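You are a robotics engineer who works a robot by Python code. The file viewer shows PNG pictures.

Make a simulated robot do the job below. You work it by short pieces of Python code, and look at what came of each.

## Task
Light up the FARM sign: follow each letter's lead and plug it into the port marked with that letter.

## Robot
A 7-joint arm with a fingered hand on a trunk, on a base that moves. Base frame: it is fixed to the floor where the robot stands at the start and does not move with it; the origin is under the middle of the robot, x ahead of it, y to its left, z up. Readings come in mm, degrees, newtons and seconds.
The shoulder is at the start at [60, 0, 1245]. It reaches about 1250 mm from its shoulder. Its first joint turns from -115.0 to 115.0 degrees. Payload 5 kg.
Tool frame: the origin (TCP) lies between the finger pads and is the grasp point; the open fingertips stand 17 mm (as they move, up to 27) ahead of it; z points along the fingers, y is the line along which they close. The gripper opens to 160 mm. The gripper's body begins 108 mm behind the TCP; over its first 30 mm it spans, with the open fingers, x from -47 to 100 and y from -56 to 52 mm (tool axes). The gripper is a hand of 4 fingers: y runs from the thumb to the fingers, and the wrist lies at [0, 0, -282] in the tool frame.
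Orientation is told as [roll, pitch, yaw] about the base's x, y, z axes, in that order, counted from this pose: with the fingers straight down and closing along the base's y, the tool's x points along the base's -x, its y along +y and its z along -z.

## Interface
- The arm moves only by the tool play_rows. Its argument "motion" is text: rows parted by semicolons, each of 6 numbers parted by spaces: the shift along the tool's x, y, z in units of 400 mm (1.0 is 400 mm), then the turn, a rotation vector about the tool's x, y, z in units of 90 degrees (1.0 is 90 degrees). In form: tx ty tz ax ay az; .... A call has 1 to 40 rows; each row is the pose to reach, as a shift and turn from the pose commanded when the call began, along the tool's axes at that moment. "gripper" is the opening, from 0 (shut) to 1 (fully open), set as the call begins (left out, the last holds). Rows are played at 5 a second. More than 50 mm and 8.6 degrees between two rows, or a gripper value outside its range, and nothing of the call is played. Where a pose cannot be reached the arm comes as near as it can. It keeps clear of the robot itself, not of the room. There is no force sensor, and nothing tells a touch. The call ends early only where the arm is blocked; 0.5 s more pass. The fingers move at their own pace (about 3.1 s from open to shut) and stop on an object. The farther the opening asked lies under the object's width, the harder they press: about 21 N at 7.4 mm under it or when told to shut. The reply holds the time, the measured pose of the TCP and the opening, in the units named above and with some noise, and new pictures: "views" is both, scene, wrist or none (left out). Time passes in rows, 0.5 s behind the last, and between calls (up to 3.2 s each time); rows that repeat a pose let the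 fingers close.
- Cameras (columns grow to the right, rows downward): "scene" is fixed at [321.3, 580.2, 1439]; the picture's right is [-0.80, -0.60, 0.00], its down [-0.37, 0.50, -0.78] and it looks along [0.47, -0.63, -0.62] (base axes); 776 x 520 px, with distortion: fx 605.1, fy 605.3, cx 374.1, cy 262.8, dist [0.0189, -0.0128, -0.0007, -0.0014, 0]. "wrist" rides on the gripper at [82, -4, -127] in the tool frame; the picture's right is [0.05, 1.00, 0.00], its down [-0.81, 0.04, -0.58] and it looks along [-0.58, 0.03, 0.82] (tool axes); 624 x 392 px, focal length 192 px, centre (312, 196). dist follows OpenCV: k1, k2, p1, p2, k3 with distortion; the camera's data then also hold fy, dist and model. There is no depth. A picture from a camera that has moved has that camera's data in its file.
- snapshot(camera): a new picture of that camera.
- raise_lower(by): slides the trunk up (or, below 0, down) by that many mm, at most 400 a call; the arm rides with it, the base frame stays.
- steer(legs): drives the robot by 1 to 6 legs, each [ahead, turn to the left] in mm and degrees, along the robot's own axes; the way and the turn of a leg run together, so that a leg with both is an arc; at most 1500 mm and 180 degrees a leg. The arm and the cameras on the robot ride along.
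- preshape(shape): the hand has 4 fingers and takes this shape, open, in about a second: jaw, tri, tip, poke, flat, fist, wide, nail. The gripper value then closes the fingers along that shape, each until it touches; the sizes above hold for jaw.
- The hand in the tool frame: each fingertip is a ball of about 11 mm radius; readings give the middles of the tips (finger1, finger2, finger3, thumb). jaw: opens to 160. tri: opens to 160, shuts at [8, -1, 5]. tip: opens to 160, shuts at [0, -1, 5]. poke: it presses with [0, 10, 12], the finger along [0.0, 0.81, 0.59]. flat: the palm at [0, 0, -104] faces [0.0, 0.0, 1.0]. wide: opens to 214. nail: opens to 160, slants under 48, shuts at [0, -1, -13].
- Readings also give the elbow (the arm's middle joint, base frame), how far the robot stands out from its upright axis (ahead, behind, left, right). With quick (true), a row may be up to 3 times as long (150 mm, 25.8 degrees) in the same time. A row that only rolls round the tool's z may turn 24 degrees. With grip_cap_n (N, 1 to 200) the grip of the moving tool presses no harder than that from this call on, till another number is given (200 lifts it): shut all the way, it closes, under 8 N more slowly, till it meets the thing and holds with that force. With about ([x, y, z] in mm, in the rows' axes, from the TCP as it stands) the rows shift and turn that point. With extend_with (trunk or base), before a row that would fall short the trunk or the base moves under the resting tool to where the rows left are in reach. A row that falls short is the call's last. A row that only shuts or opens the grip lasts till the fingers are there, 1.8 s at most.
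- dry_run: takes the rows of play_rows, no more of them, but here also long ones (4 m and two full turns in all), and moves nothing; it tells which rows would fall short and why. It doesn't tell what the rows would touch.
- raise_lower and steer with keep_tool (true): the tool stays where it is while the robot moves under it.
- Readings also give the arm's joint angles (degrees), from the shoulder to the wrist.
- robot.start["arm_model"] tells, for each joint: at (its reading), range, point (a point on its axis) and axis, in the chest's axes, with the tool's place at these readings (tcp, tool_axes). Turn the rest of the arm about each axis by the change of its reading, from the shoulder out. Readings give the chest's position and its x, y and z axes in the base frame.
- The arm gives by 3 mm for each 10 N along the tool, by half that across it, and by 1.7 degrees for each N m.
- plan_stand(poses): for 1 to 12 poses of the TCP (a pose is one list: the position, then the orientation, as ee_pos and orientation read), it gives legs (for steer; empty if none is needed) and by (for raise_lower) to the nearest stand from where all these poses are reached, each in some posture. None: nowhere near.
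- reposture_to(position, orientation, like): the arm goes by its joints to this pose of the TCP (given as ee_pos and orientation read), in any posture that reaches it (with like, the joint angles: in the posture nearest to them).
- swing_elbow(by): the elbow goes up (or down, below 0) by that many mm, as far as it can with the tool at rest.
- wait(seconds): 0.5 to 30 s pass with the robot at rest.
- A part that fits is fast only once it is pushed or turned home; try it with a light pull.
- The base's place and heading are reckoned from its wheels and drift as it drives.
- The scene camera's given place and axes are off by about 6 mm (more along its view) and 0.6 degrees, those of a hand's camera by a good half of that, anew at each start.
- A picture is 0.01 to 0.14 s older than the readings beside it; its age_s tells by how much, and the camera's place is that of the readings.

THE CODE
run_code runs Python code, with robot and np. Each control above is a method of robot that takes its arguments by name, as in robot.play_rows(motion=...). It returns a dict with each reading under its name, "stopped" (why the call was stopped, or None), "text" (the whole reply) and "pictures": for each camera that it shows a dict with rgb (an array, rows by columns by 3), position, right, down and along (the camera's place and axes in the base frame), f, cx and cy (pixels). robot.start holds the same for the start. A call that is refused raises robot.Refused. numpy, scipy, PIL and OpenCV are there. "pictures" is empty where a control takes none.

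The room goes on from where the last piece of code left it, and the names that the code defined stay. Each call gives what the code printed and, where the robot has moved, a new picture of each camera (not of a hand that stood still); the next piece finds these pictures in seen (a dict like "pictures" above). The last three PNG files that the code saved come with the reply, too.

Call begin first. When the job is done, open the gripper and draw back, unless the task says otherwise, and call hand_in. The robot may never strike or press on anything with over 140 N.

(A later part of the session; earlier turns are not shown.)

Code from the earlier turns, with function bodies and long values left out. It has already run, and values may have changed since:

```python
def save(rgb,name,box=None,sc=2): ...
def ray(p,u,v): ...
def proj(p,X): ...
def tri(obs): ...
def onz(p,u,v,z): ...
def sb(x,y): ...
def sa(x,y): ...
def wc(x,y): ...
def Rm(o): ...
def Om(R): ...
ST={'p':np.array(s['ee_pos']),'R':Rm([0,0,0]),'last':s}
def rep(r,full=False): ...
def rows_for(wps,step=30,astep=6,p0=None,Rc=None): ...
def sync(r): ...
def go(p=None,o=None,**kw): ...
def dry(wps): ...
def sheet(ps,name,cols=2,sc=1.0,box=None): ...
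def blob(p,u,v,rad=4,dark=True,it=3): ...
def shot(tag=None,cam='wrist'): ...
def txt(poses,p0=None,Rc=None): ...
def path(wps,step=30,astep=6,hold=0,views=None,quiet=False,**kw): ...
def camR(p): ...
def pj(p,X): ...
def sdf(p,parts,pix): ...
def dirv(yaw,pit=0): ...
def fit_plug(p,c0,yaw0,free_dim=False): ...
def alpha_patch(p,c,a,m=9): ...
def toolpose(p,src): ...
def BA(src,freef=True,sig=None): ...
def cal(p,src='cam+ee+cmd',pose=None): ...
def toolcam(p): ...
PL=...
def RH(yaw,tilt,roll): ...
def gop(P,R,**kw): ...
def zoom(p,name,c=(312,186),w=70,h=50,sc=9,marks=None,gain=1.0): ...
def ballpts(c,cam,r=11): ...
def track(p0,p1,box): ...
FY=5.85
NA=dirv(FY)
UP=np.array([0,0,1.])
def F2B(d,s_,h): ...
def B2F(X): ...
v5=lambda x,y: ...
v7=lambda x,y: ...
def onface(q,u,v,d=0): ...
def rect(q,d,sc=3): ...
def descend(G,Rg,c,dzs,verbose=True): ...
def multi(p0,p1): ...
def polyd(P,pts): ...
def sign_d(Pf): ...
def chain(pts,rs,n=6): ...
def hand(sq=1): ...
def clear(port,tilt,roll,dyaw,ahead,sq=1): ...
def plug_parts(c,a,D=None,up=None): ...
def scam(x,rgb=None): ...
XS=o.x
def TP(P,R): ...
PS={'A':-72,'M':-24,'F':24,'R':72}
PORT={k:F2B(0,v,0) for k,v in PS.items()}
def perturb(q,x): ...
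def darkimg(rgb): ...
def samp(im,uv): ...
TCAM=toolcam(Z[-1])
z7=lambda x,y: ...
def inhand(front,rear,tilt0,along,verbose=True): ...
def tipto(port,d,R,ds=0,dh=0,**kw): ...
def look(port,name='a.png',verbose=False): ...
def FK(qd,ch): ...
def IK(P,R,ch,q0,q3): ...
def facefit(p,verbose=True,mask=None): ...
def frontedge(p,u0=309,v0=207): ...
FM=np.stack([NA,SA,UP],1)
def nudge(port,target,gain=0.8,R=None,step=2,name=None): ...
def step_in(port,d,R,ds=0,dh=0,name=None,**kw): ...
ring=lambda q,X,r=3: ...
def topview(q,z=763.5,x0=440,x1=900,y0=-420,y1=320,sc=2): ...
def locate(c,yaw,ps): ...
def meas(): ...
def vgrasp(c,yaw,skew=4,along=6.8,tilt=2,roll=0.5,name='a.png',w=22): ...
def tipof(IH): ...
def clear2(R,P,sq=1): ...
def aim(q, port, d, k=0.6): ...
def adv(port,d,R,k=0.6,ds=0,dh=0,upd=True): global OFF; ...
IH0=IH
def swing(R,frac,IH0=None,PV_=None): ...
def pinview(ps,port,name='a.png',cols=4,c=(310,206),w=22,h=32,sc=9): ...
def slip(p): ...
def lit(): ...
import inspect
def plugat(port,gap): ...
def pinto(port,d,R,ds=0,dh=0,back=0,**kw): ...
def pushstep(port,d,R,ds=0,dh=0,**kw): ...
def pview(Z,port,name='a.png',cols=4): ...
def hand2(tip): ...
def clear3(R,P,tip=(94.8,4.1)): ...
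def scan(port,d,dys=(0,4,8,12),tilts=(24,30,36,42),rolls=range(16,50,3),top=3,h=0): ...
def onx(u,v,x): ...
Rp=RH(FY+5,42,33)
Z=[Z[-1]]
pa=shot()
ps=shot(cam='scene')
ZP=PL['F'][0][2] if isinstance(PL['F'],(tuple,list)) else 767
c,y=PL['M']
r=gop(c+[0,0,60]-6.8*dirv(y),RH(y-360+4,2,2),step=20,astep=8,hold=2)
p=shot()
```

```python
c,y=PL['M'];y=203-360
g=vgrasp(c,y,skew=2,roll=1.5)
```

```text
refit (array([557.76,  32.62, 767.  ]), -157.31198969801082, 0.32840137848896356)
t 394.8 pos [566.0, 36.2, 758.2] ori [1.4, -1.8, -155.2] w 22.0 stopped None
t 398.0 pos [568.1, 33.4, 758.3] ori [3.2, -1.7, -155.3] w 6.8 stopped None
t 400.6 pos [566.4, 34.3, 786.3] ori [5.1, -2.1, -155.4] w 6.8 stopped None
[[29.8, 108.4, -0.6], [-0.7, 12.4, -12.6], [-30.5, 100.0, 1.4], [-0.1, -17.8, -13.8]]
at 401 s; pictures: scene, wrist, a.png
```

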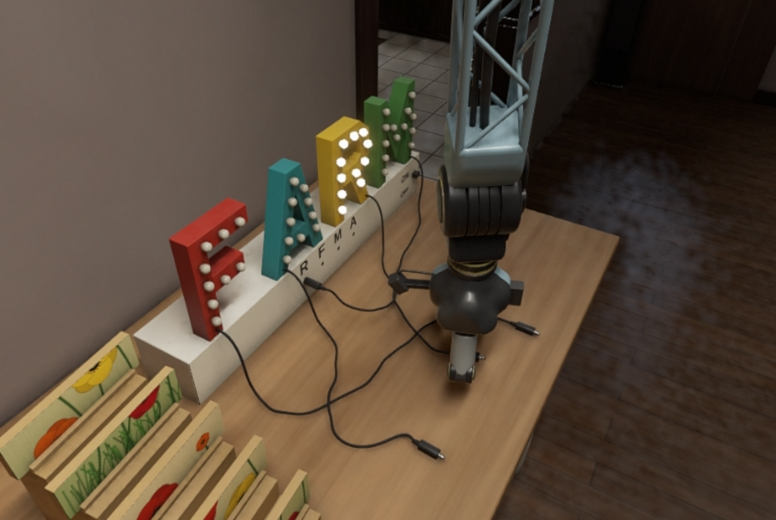

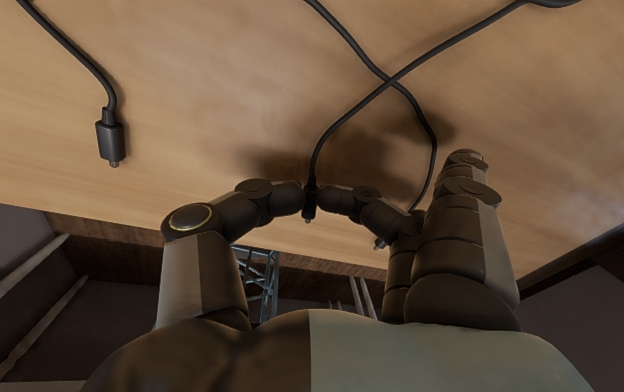

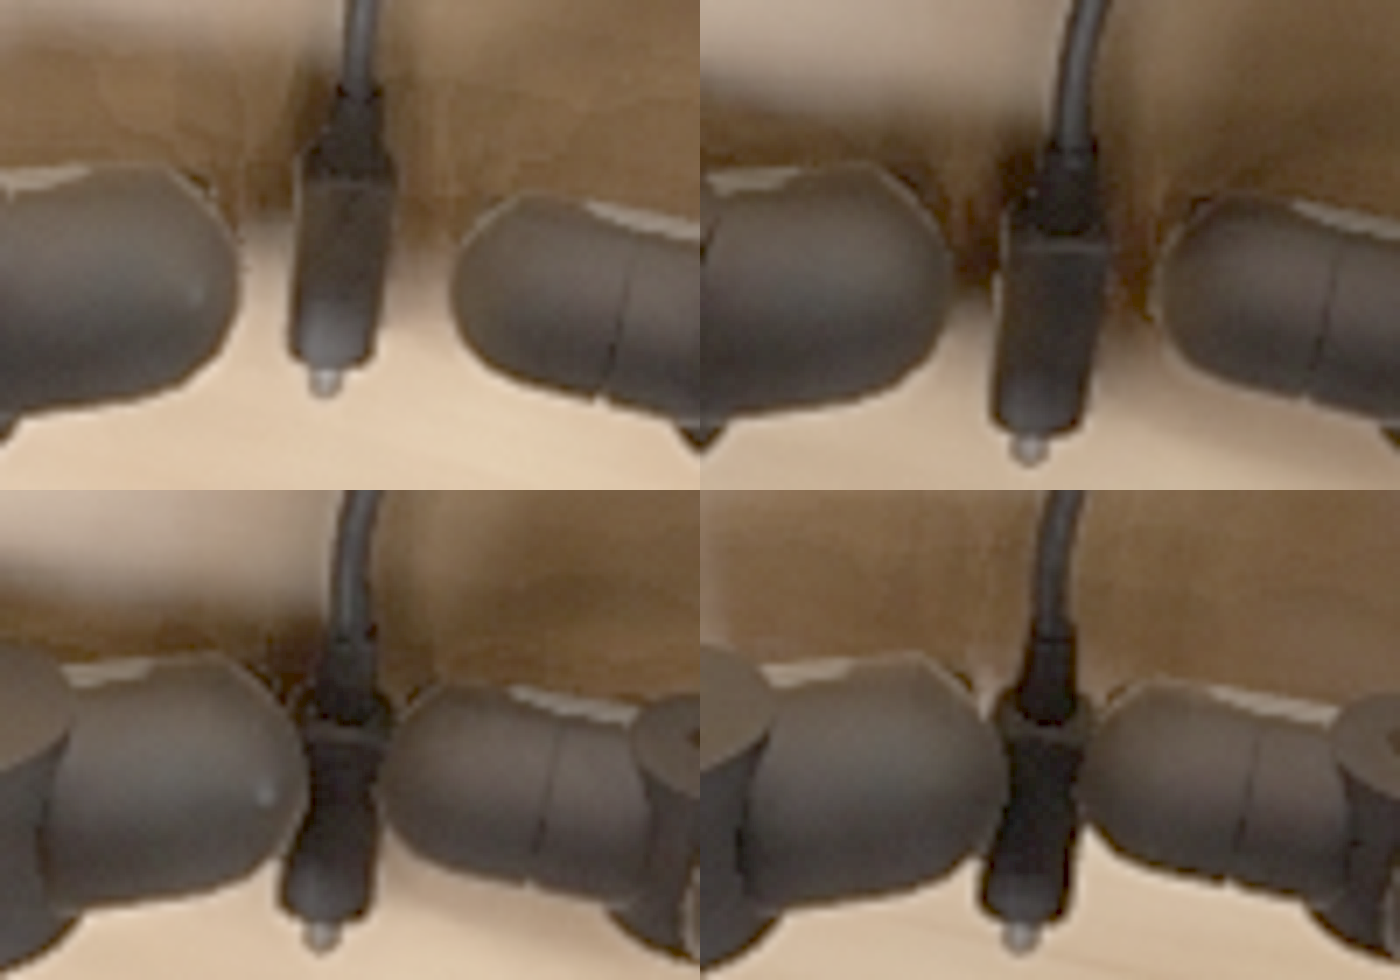

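```python
r=path([TP([580,20,830],RH(-150,2,5)),TP([615,-50,840],RH(-125,2,5)),TP([670,-115,830],RH(-98,2,5)),TP([692,-140,800],RH(-82,2,5))],step=14,astep=5,hold=2)
p=shot();ps=shot(cam='scene');save(topview(scam(XS,ps['rgb'])),'b.png',sc=.8)
```

```text
t 405.4 pos [695.9, -141.4, 785.6] ori [5.2, -1.8, -82.2] w 6.8 stopped None
at 405 s; pictures: scene, wrist, b.png
```

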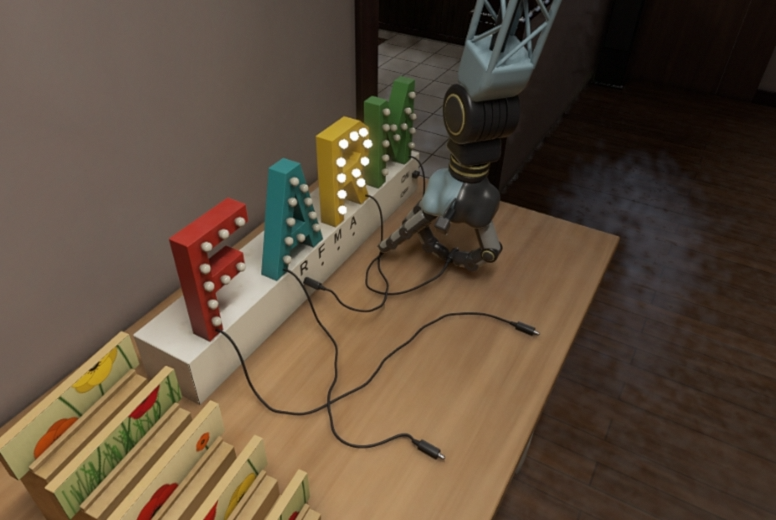

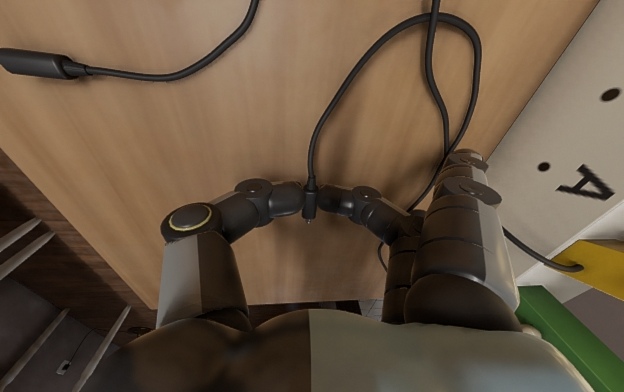

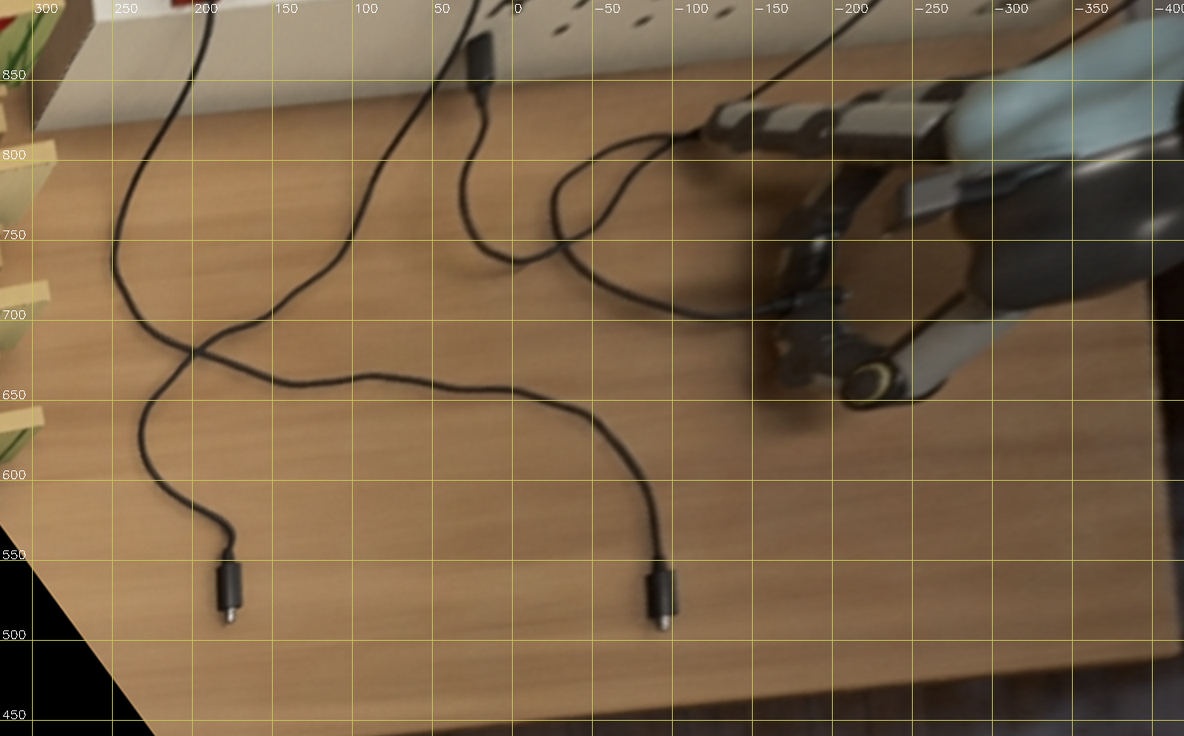

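```python
r=path([TP([660,-180,795],RH(-95,2,5))],step=10,astep=5,hold=1)
def setdown(xy,yaw,tilt=2):
    r=gop([xy[0],xy[1],780],RH(yaw,tilt,5),step=5,quiet=True)
    r=gop([xy[0],xy[1],772.5],RH(yaw,tilt,5),step=2.5,hold=1,quiet=True)
    r=go(gripper=24/160,hold=5,quiet=True)
    r=gop([xy[0],xy[1],815],RH(yaw,tilt,3),step=8,hold=1)
setdown([660,-180],-95);p=shot()
r=gop([600,-120,860],RH(-140,2,2),step=20,astep=7,hold=1,gripper=40/160)
ps=shot(cam='scene');save(topview(scam(XS,ps['rgb'])),'b.png',sc=.8);save(p['rgb'],'a.png',sc=1.5)
```

```text
t 407.0 pos [664.0, -179.6, 781.2] ori [5.0, -1.9, -95.0] w 6.8 stopped None
t 413.1 pos [661.2, -179.8, 802.9] ori [3.2, -1.9, -95.0] w 24.2 stopped None
t 415.3 pos [601.2, -120.6, 847.2] ori [2.1, -2.0, -140.3] w 37.7 stopped None
at 415 s; pictures: scene, wrist, b.png, a.png
```

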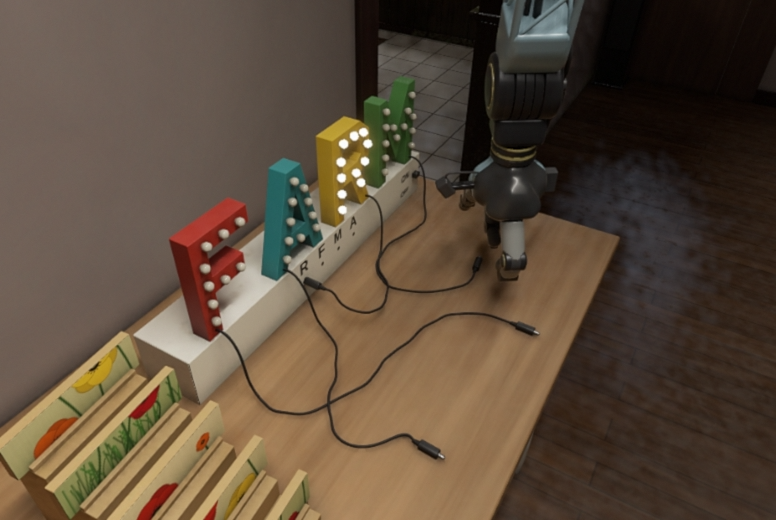

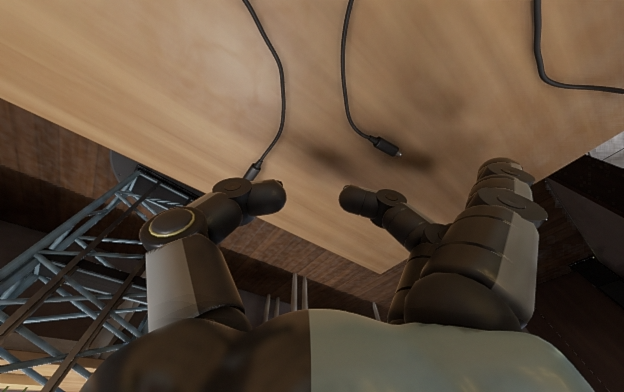

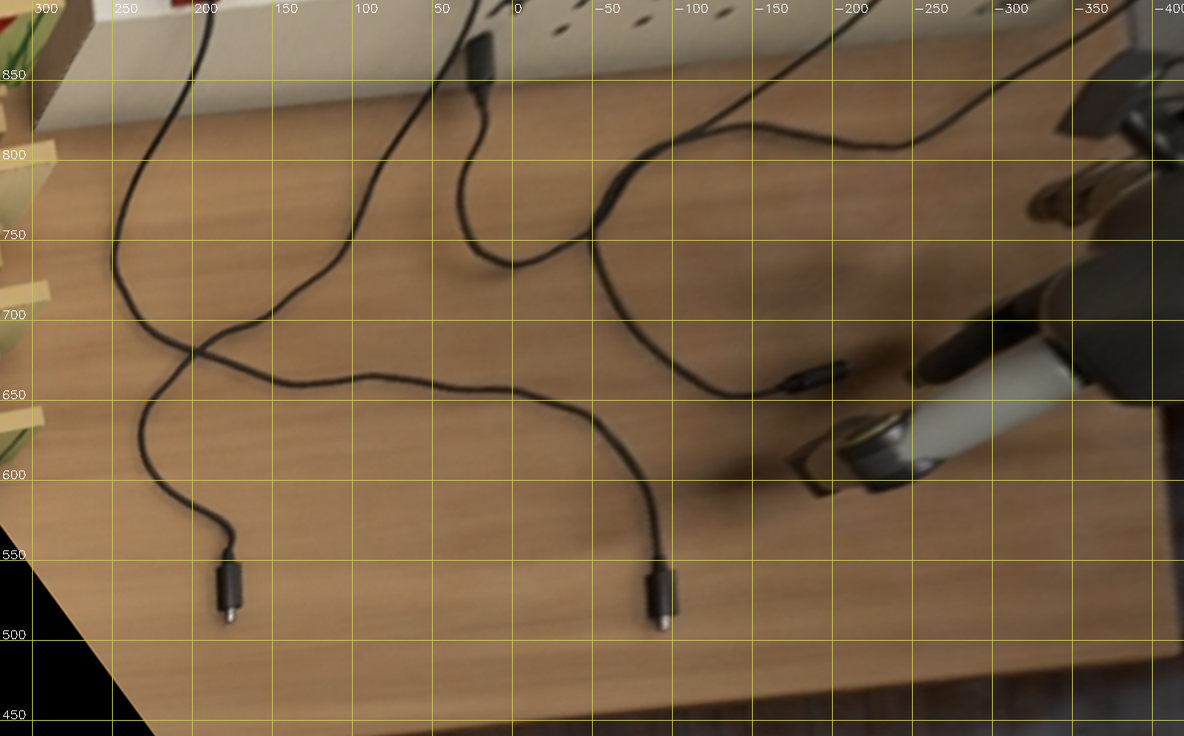

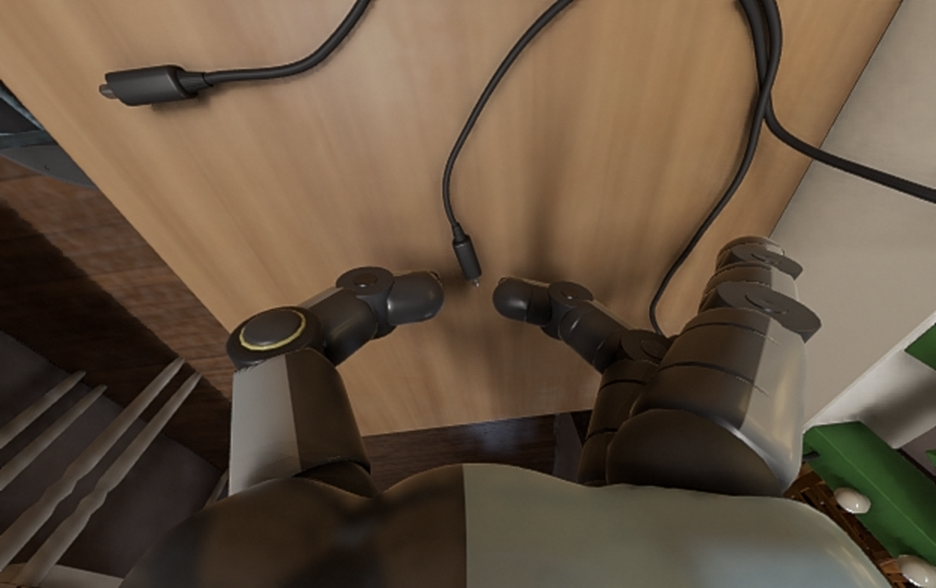

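```python
for port in 'FMA':
    scan(port,-23,dys=(4,8,12),tilts=(22,26,30),h=6,top=2)
    scan(port,-30,dys=(4,8),tilts=(36,42,48),rolls=range(10,44,2),top=2)
c,y=PL['F']
r=gop(c+[0,0,50]-6.8*dirv(y),RH(y-360+4,2,2),step=20,astep=8,hold=2);print(r['joint angles'],r['joints allow a turn about the tool\'s z of'])
p=shot();ps=shot(cam='scene');PL['F']=locate(c,y,[p,ps]);print(PL['F'])
```

```text
F 4 [(-9.7, 30, 37, [11.7, -9.7, -8.4]), (-9.9, 22, 25, [-9.9, -8.5, -9.8])]
F 8 [(-5.4, 30, 25, [-5.4, -2.7, -4.9]), (-5.6, 26, 40, [13.8, -4.3, -5.6])]
F 12 [(-1.0, 26, 28, [-0.4, 3.5, -1.0]), (-1.2, 30, 28, [1.0, 3.2, -1.2])]
F 4 [(-0.6, 48, 38, [15.6, -0.6, 1.5]), (-0.9, 48, 40, [17.9, -0.9, 0.5])]
F 8 [(3.7, 48, 40, [18.6, 3.7, 3.8]), (3.6, 48, 38, [16.4, 3.7, 3.6])]
M 4 [(-5.5, 30, 25, [-5.5, 0.6, -3.7]), (-7.2, 22, 28, [-5.3, -1.9, -7.2])]
M 8 [(-1.1, 30, 28, [-1.0, 4.2, -1.1]), (-3.1, 26, 28, [-3.1, 3.8, -1.4])]
M 12 [(2.1, 30, 31, [4.7, 7.8, 2.1]), (1.0, 30, 28, [1.0, 9.5, 4.2])]
M 4 [(2.9, 48, 30, [5.4, 2.9, 3.6]), (2.7, 48, 28, [2.7, 4.9, 4.1])]
M 8 [(7.2, 48, 30, [7.2, 8.4, 10.1]), (6.7, 48, 32, [9.5, 6.7, 7.9])]
A 4 [(0.3, 30, 40, [15.7, 1.0, 0.3]), (-0.9, 30, 37, [11.7, -0.9, 0.8])]
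A 8 [(2.6, 30, 40, [15.7, 4.9, 2.6]), (1.6, 30, 37, [11.7, 1.6, 3.4])]
A 12 [(5.1, 30, 40, [16.0, 6.7, 5.1]), (4.5, 30, 37, [12.3, 4.5, 6.1])]
A 4 [(9.7, 48, 38, [15.6, 9.7, 9.8]), (9.1, 48, 36, [13.1, 9.1, 11.5])]
A 8 [(12.9, 48, 38, [16.4, 12.9, 13.2]), (11.3, 48, 40, [18.6, 12.4, 11.3])]
t 416.7 pos [534.4, -92.1, 802.3] ori [2.0, -2.3, -176.1] w 37.7 stopped None
[0.4, 57.4, -10.0, 122.4, 67.6, 6.7, 12.5] [170.0, -320.0]
    [527.96 -90.26 767.  ] 183.9 0.145
    [522.16 -90.92 767.  ] 165.6 0.271
(array([527.96, -90.26, 767.  ]), 183.85698727893433)
at 417 s; pictures: scene, wrist
```

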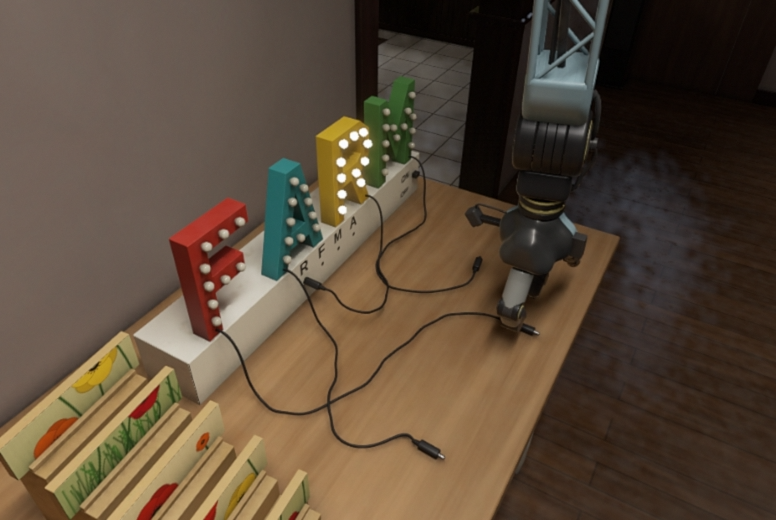

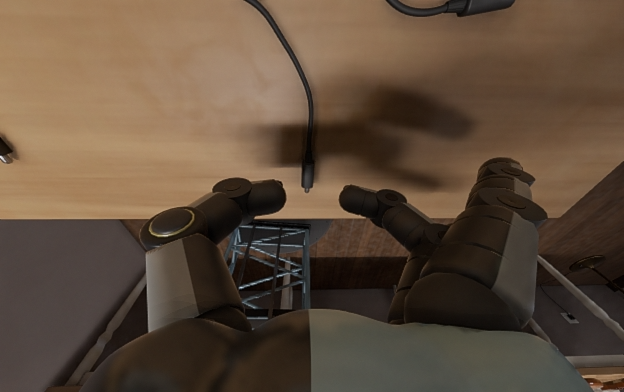

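```python
def pinchchains(w=7):
    e=(w-6)/2
    th=chain([np.array([0,-17.5-e,-14]),np.array([0,-42-e*.6,-19]),np.array([0,-67,-54]),np.array([0,-38,-106])],[11,12,14,15])
    f2=chain([np.array([0,12.2+e,-12.2]),np.array([0,37+e*.7,-20]),np.array([0,60+e*.4,-47]),np.array([0,38,-114])],[11,12,13,14])
    return np.vstack([th,f2])
def clearall(R,P,plugged,tip=(100,1.4),w=7):
    H=np.vstack([hand2(tip),pinchchains(w)]);X=B2F(P+H[:,:3]@R.T)
    c=(sign_d(X)-H[:,3:]).min(0)
    pl=min([(np.sqrt(np.maximum(-37-X[:,0],0)**2+(X[:,1]-PS[k])**2+X[:,2]**2)-7-H[:,3]).min() for k in plugged] or [99])
    return np.r_[c,pl].round(1)
c=np.array([528.4,-90.5,767]);y=181.5-360
g=vgrasp(c,y,skew=7,roll=.5)
```

```text
refit (array([526.99, -90.33, 767.  ]), -175.68839011415412, 0.1619344788189073)
t 420.4 pos [535.3, -90.4, 758.7] ori [0.4, -2.2, -171.5] w 23.4 stopped None
t 422.9 pos [537.0, -92.4, 758.0] ori [2.2, -1.9, -171.7] w 8.5 stopped None
t 425.4 pos [535.5, -93.5, 783.7] ori [5.2, -2.1, -171.8] w 8.3 stopped None
[[29.4, 99.9, 0.1], [0.4, 11.3, -11.4], [-30.2, 104.9, 0.0], [-0.2, -18.1, -14.2]]
at 425 s; pictures: scene, wrist, a.png
```

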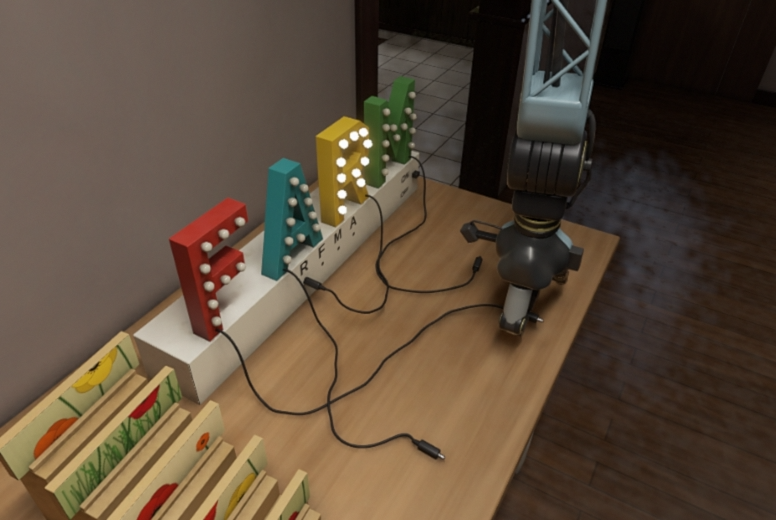

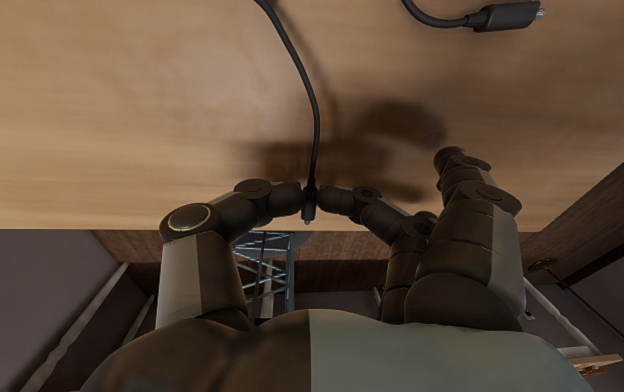

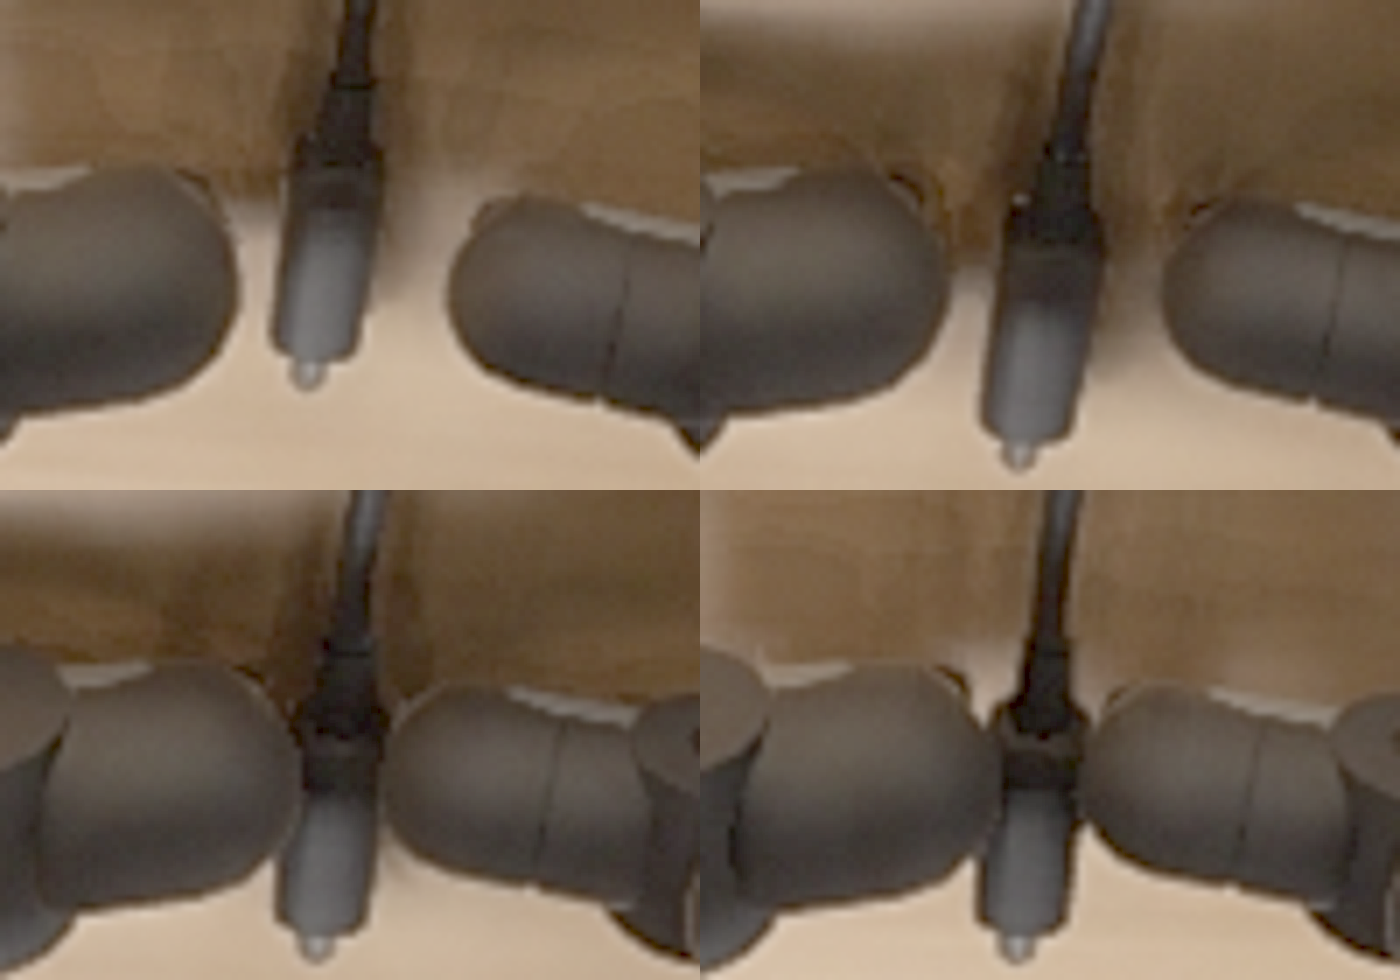

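```python
r=path([TP([545,-95,820],RH(-160,2,5)),TP([575,-100,825],RH(-110,2,5)),TP([630,-70,825],RH(-60,2,5)),TP([690,-20,825],RH(-15,2,5)),TP([745,0,825],RH(10,2,8))],step=14,astep=6,hold=2)
print(r['joint angles'])
p=shot();ps=shot(cam='scene');save(topview(scam(XS,ps['rgb'])),'b.png',sc=.8)
sheet([zoom(x,None,c=(312,192),w=50,h=35,sc=7,gain=2) for x in (g[2],p)],'a.png')
```

```text
t 432.8 pos [744.7, 3.7, 810.2] ori [8.0, -1.8, 9.6] w 8.4 stopped None
[15.8, 64.4, 17.3, 94.2, -18.0, 24.3, -91.3]
at 433 s; pictures: scene, wrist, b.png, a.png
```

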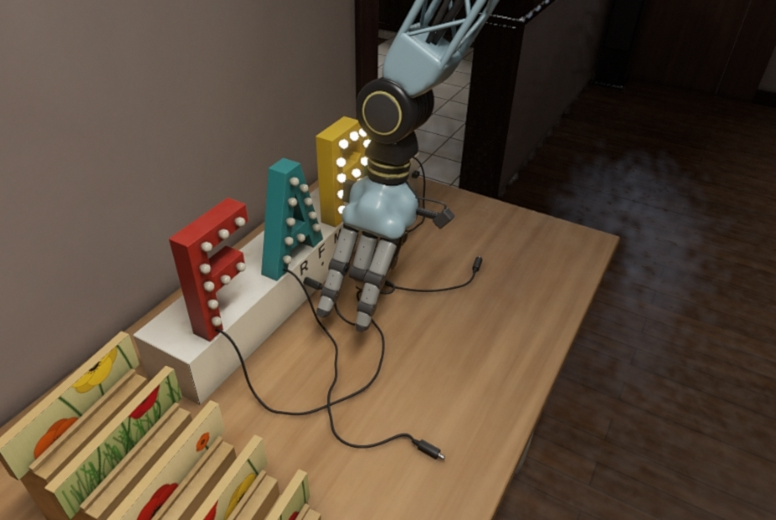

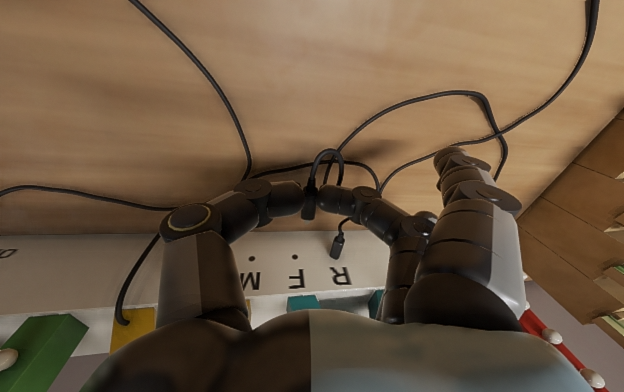

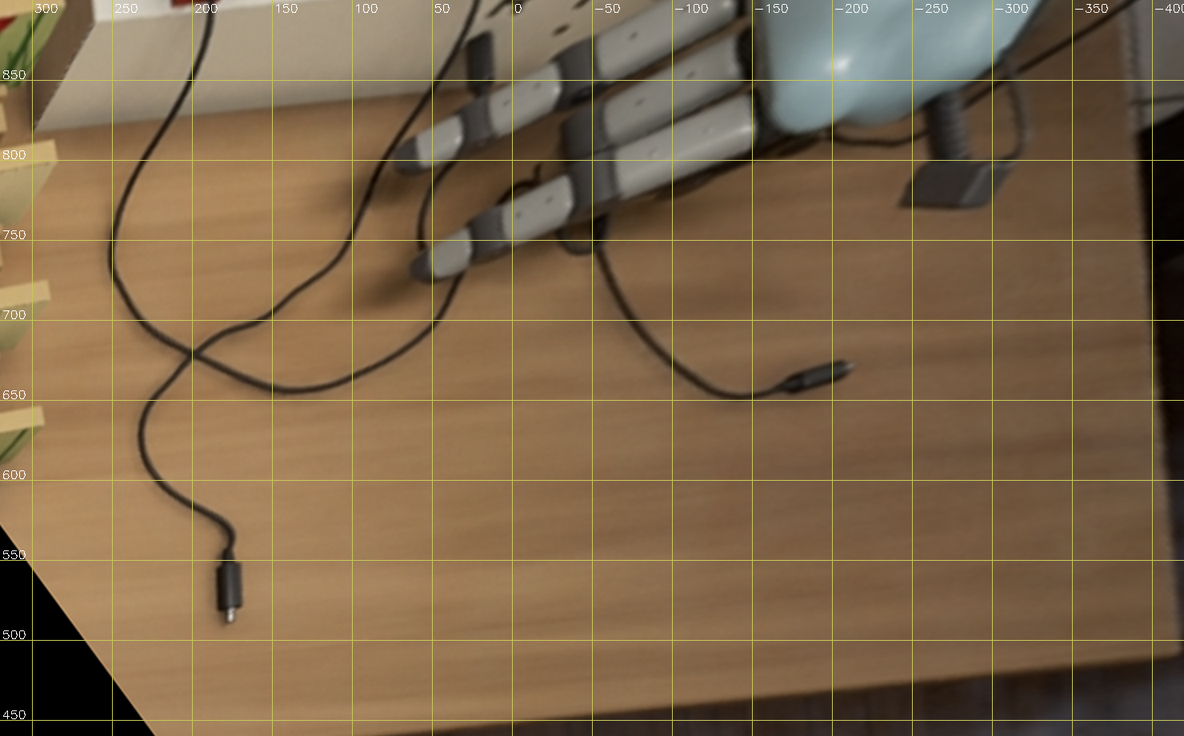

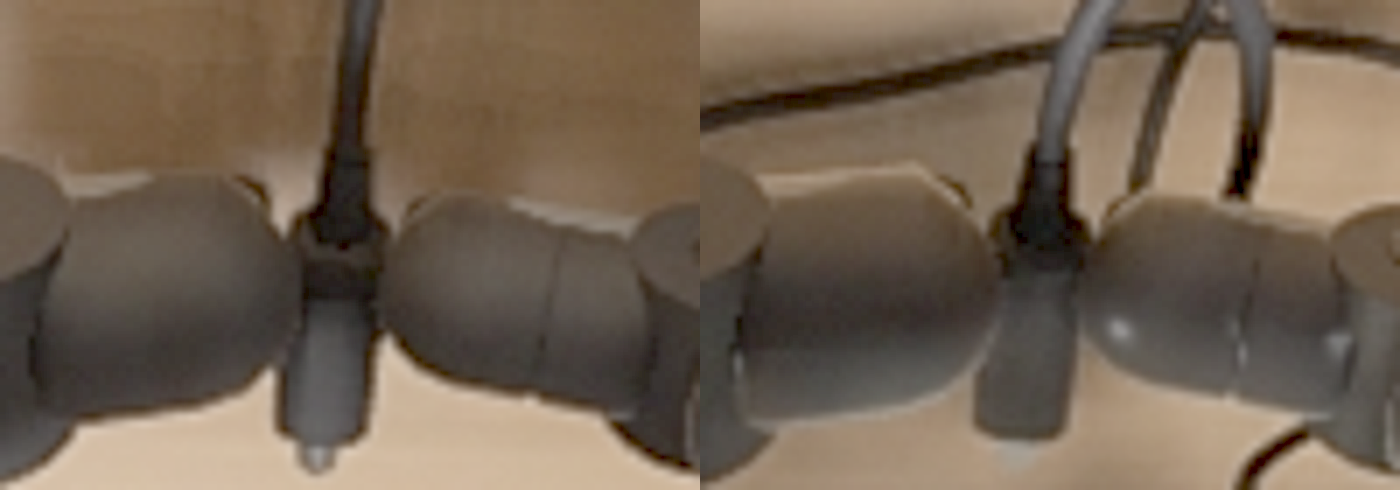

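```python
IHR=IH0
print('R was',IHR[0].round(1),IHR[1].round(3),pj(TCAM,tipof(IHR)))
print(frontedge(g[2],307.3,219),frontedge(p,307.3,219))
IH=inhand(z7(321,439),z7(343,260),2,9);print(IH[0].round(1),IH[1].round(3))
mk=lambda IH:[pj(TCAM,P) for P in plug_parts(IH[0],IH[1],up=IH[2])]
sheet([zoom(x,None,c=(310,202),w=20,h=28,sc=14,gain=2,marks=m) for x,m in ((g[2],None),(g[2],mk(IH)),(p,mk(IH)))],'a.png',cols=3)
for dy in (10,12,14):
  for t,ro in ((22,26),(22,29),(26,26),(26,29)):
    R=RH(FY+dy,t,ro);a=(R@IH[1])@FM
    P0=F2B(1.6,24,0)-R@tipof(IH)
    IH1=swing(R,1,IH,IH[0]-9*IH[1]+2*IH[2]);P1=F2B(4,24,0)-R@tipof(IH1)
    print(dy,t,ro,'plug yaw %.0f pitch %.0f'%(np.degrees(np.arctan2(a[1],a[0])),np.degrees(np.arcsin(a[2]))),clearall(R,P0,'R',(104,0)),clearall(R,P1,'R',(104,0)))
r=robot.wait(seconds=.5)
```

```text
R was [-8.8 -1.5 -7. ] [-1.   -0.06  0.02] [[307.14 220.67]]
(220.4833253620013, 39.216772781102186, 64.15590867016728) (219.58169568562212, 21.916260966499994, 97.6932602920851)
in hand: lateral -0.8, up -4.9, yaw -2.7, pitch 1.2
[-8.8 -2.  -8.1] [-1.   -0.05  0.01]
10 22 26 plug yaw -2 pitch 18 [ 1.7  9.2  8.5 11.1  6.2] [ 3.1  7.7  2.6 20.3 13.9]
10 22 29 plug yaw -3 pitch 17 [2.1 8.8 6.5 9.3 8.3] [ 6.2  7.2  0.6 18.2 15.7]
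10 26 26 plug yaw -4 pitch 21 [1.2 8.7 9.4 9.1 4.1] [ 4.5  7.7  2.5 20.1 13.7]
10 26 29 plug yaw -5 pitch 20 [1.7 8.3 6.9 7.3 6.1] [ 7.8  7.2  0.2 17.9 15.6]
12 22 26 plug yaw -0 pitch 18 [ 5.1 10.9  7.3 11.1  7.2] [ 6.   9.3  5.  20.3 14.1]
12 22 29 plug yaw -1 pitch 17 [ 5.3 10.2  8.9  9.3  9.2] [ 8.5  8.7  3.  18.1 15.9]
12 26 26 plug yaw -2 pitch 21 [ 4.6 12.1 11.6  9.1  5.1] [ 7.1 11.1  5.  20.1 14. ]
12 26 29 plug yaw -3 pitch 20 [ 4.9 11.6  9.3  7.3  7.1] [ 9.5 10.5  2.7 17.9 15.8]
14 22 26 plug yaw 2 pitch 18 [ 8.5  8.3  6.4 11.1  8.3] [ 7.5  6.9  7.6 20.3 14.3]
14 22 29 plug yaw 1 pitch 17 [ 8.5  7.6  8.1  9.3 10.2] [ 7.6  6.   4.4 18.1 16.1]
14 26 26 plug yaw -0 pitch 21 [ 8.  15.4 10.1  9.1  6.3] [ 8.  14.4  7.7 20.1 14.2]
14 26 29 plug yaw -1 pitch 20 [ 8.1 14.7 11.6  7.3  8.1] [ 8.2 13.8  5.5 17.9 16. ]
at 433 s; pictures: scene, wrist, a.png
```

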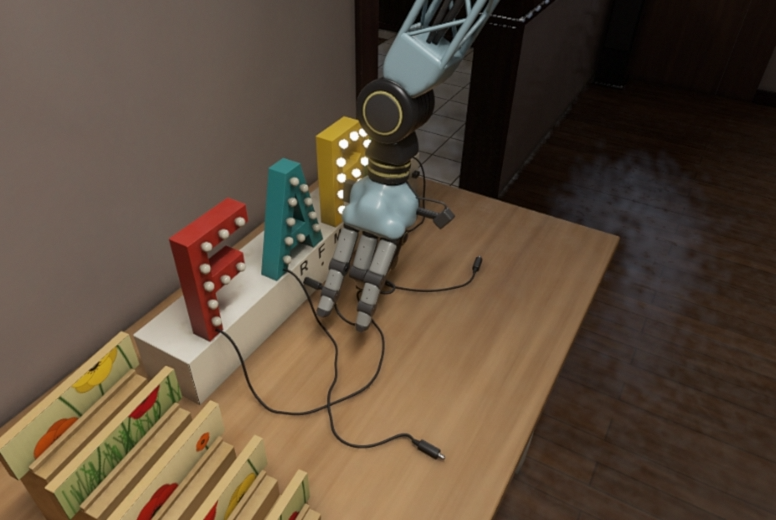

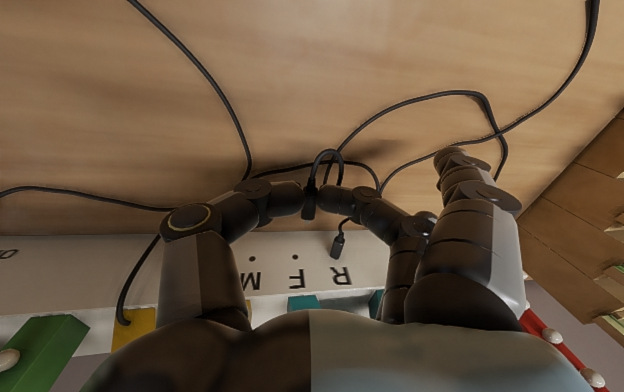

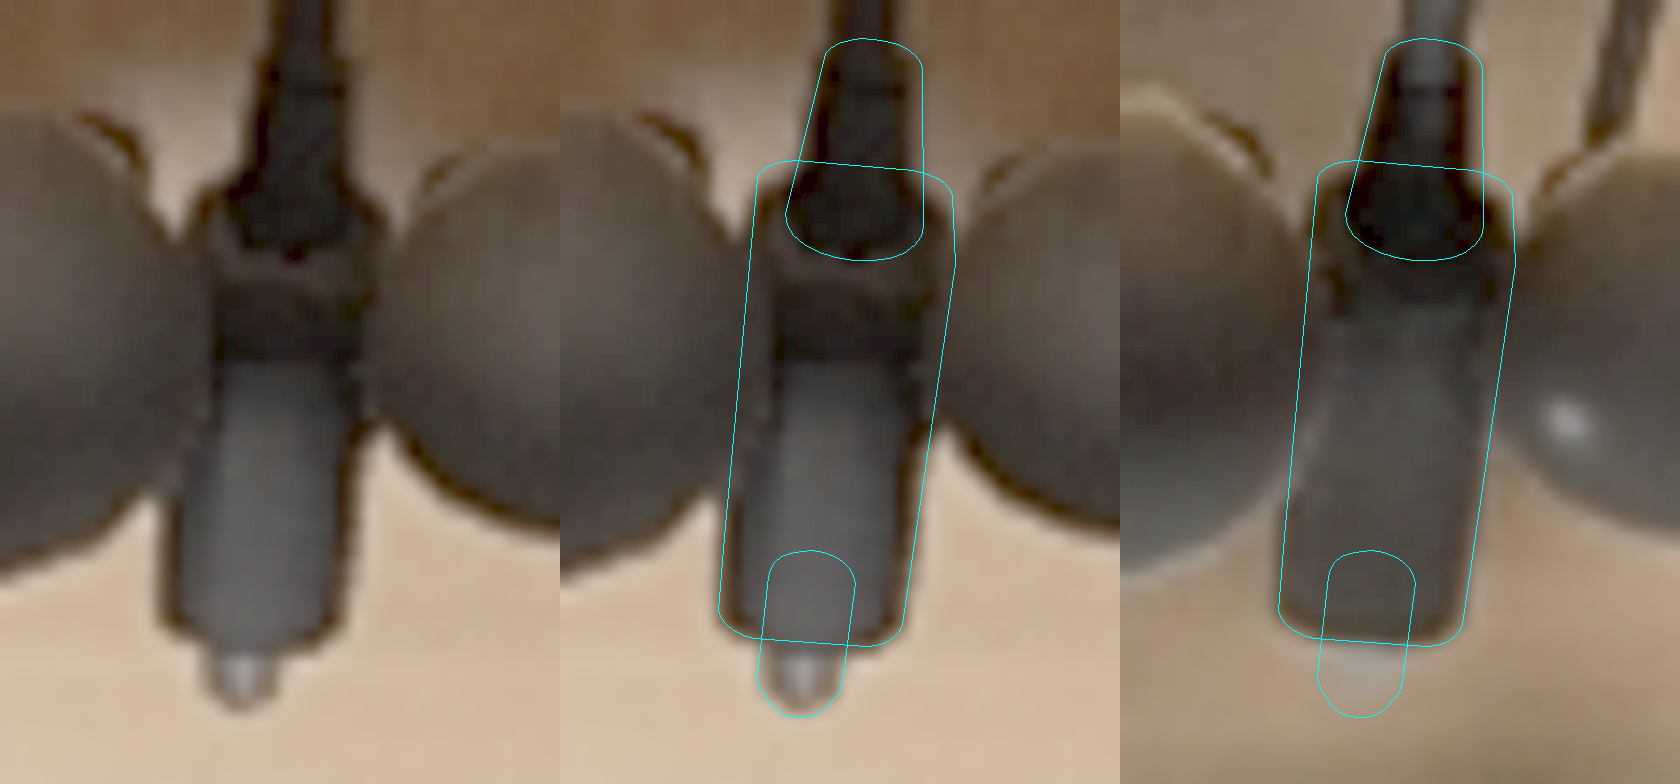

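```python
Ri=RH(FY+13,23,27);OFF=np.array([.3,-1.1,-.6])
r=tipto('F',-50,Ri,dh=22,step=8,astep=4,quiet=True)
r=tipto('F',-22,Ri,dh=6,step=6,hold=2);print(r['fingertips'],r['joint angles'])
p=look('F');OFFS=[p['fit']['t']-p['cp']];Y=[p]
```

```text
t 437.1 pos [799.8, 8.2, 791.9] ori [29.0, -20.5, 8.1] w 8.4 stopped None
[[29.4, 99.9, 0.1], [0.4, 11.3, -11.4], [-30.2, 104.9, 0.0], [-0.2, -18.1, -14.2]] [41.1, 80.9, 42.1, 89.6, -21.2, 18.8, -114.0]
tip d,s,h [-22.15   1.06   5.38] axis yaw 0.1 pitch 18.4 true-cmd [ 0.06 -0.11 -1.26] w 8.4
at 437 s; pictures: scene, wrist, a.png
```

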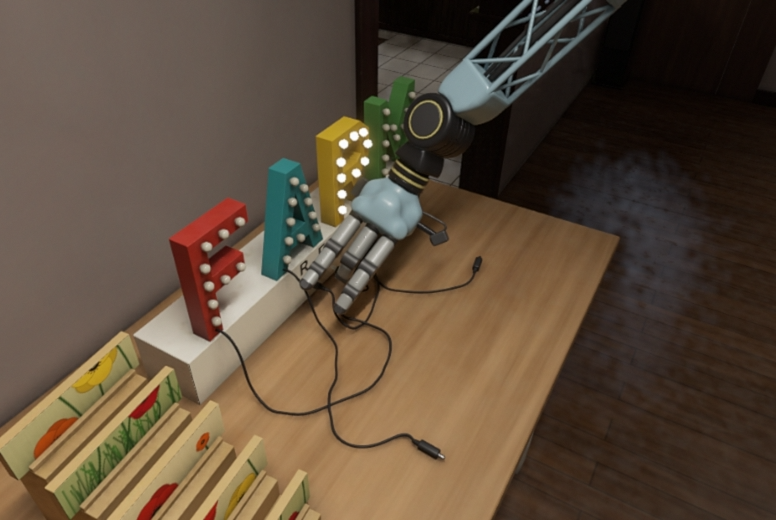

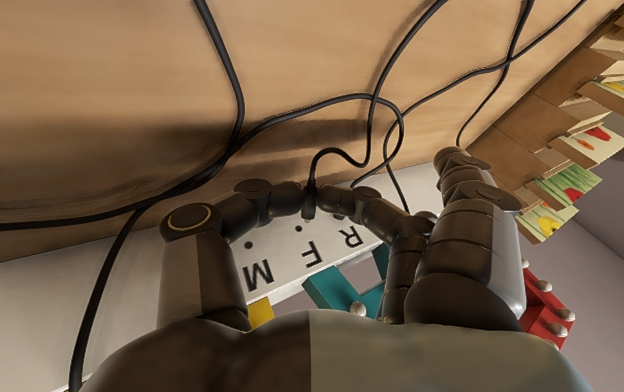

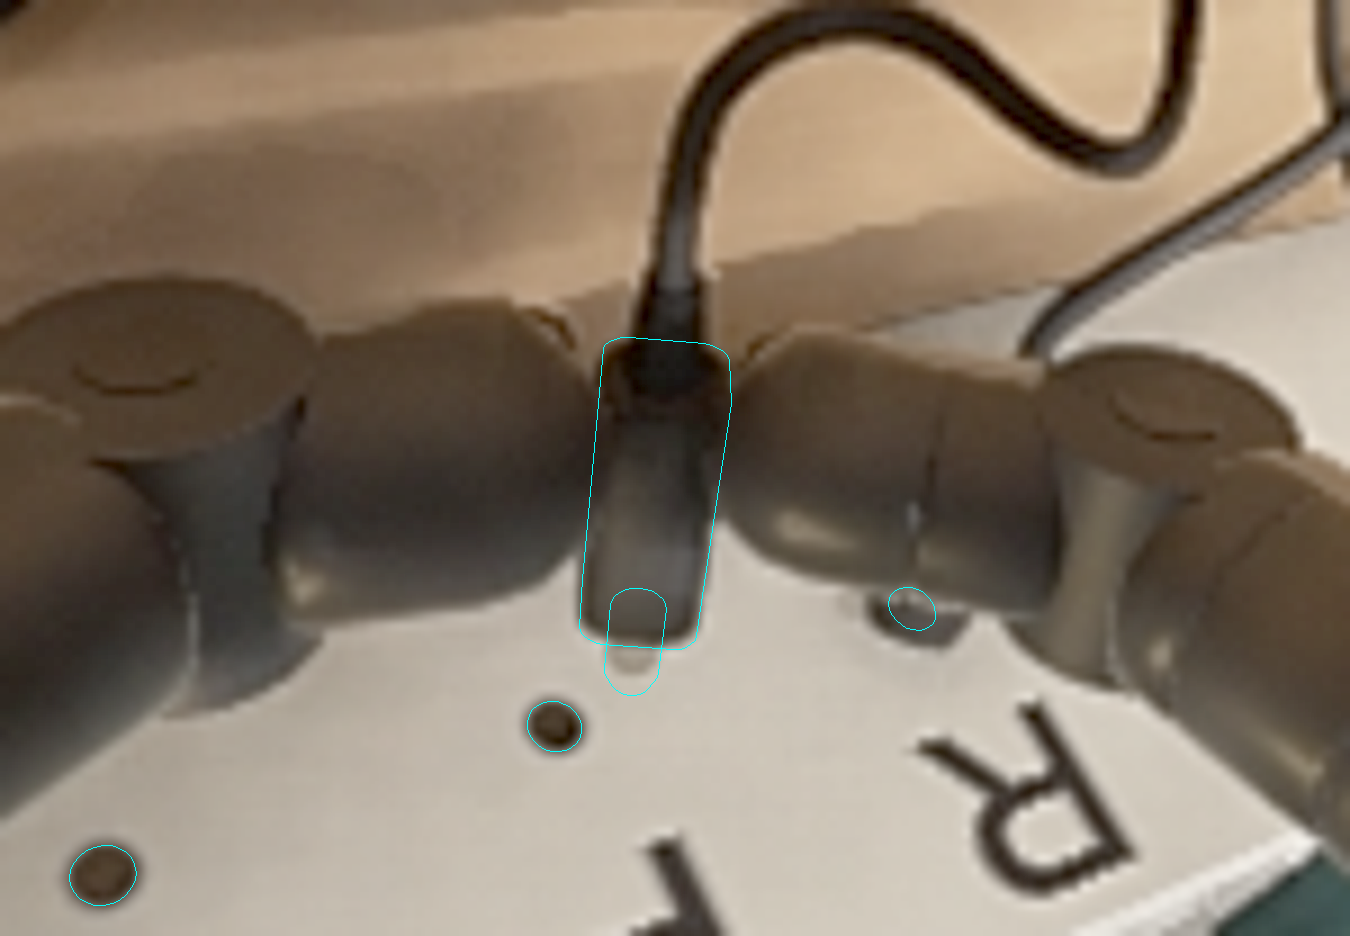

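```python
print(frontedge(Y[0],307.3,219))
for d in (-13,-9,-6.5):
    p=adv('F',d,Ri);print(frontedge(p,307.3,219))
sheet([zoom(x,None,c=(310,206),w=17,h=28,sc=12,gain=1.5,marks=[ring(x['fit'],PORT['F'])]+mk(IH)[1:2]) for x in Y],'a.png',cols=4)
```

```text
(219.30654341602934, 32.04472485638493, 105.10539640525894)
cmd -13.0 -3.1 3.1: tip d,s,h [-13.21  -3.13   3.3 ] axis yaw 0.2 pitch 18.5 true-cmd [-0.11 -0.3  -1.1 ] w 8.4
(219.41174138933917, 29.61802818051322, 93.31976381177223)
cmd -9.0 -2.4 2.2: tip d,s,h [-8.98 -2.93  3.38] axis yaw 0.3 pitch 18.5 true-cmd [ 0.09 -0.88 -0.09] w 8.4
(219.43989238965798, 26.49090395561248, 79.07778839887932)
cmd -6.5 -1.8 1.6: tip d,s,h [-6.76 -2.81  1.98] axis yaw 0.3 pitch 18.6 true-cmd [-0.09 -1.64 -0.57] w 8.4
(219.43870183320325, 25.643633912527623, 67.31497117065828)
at 440 s; pictures: scene, wrist, a.png
```

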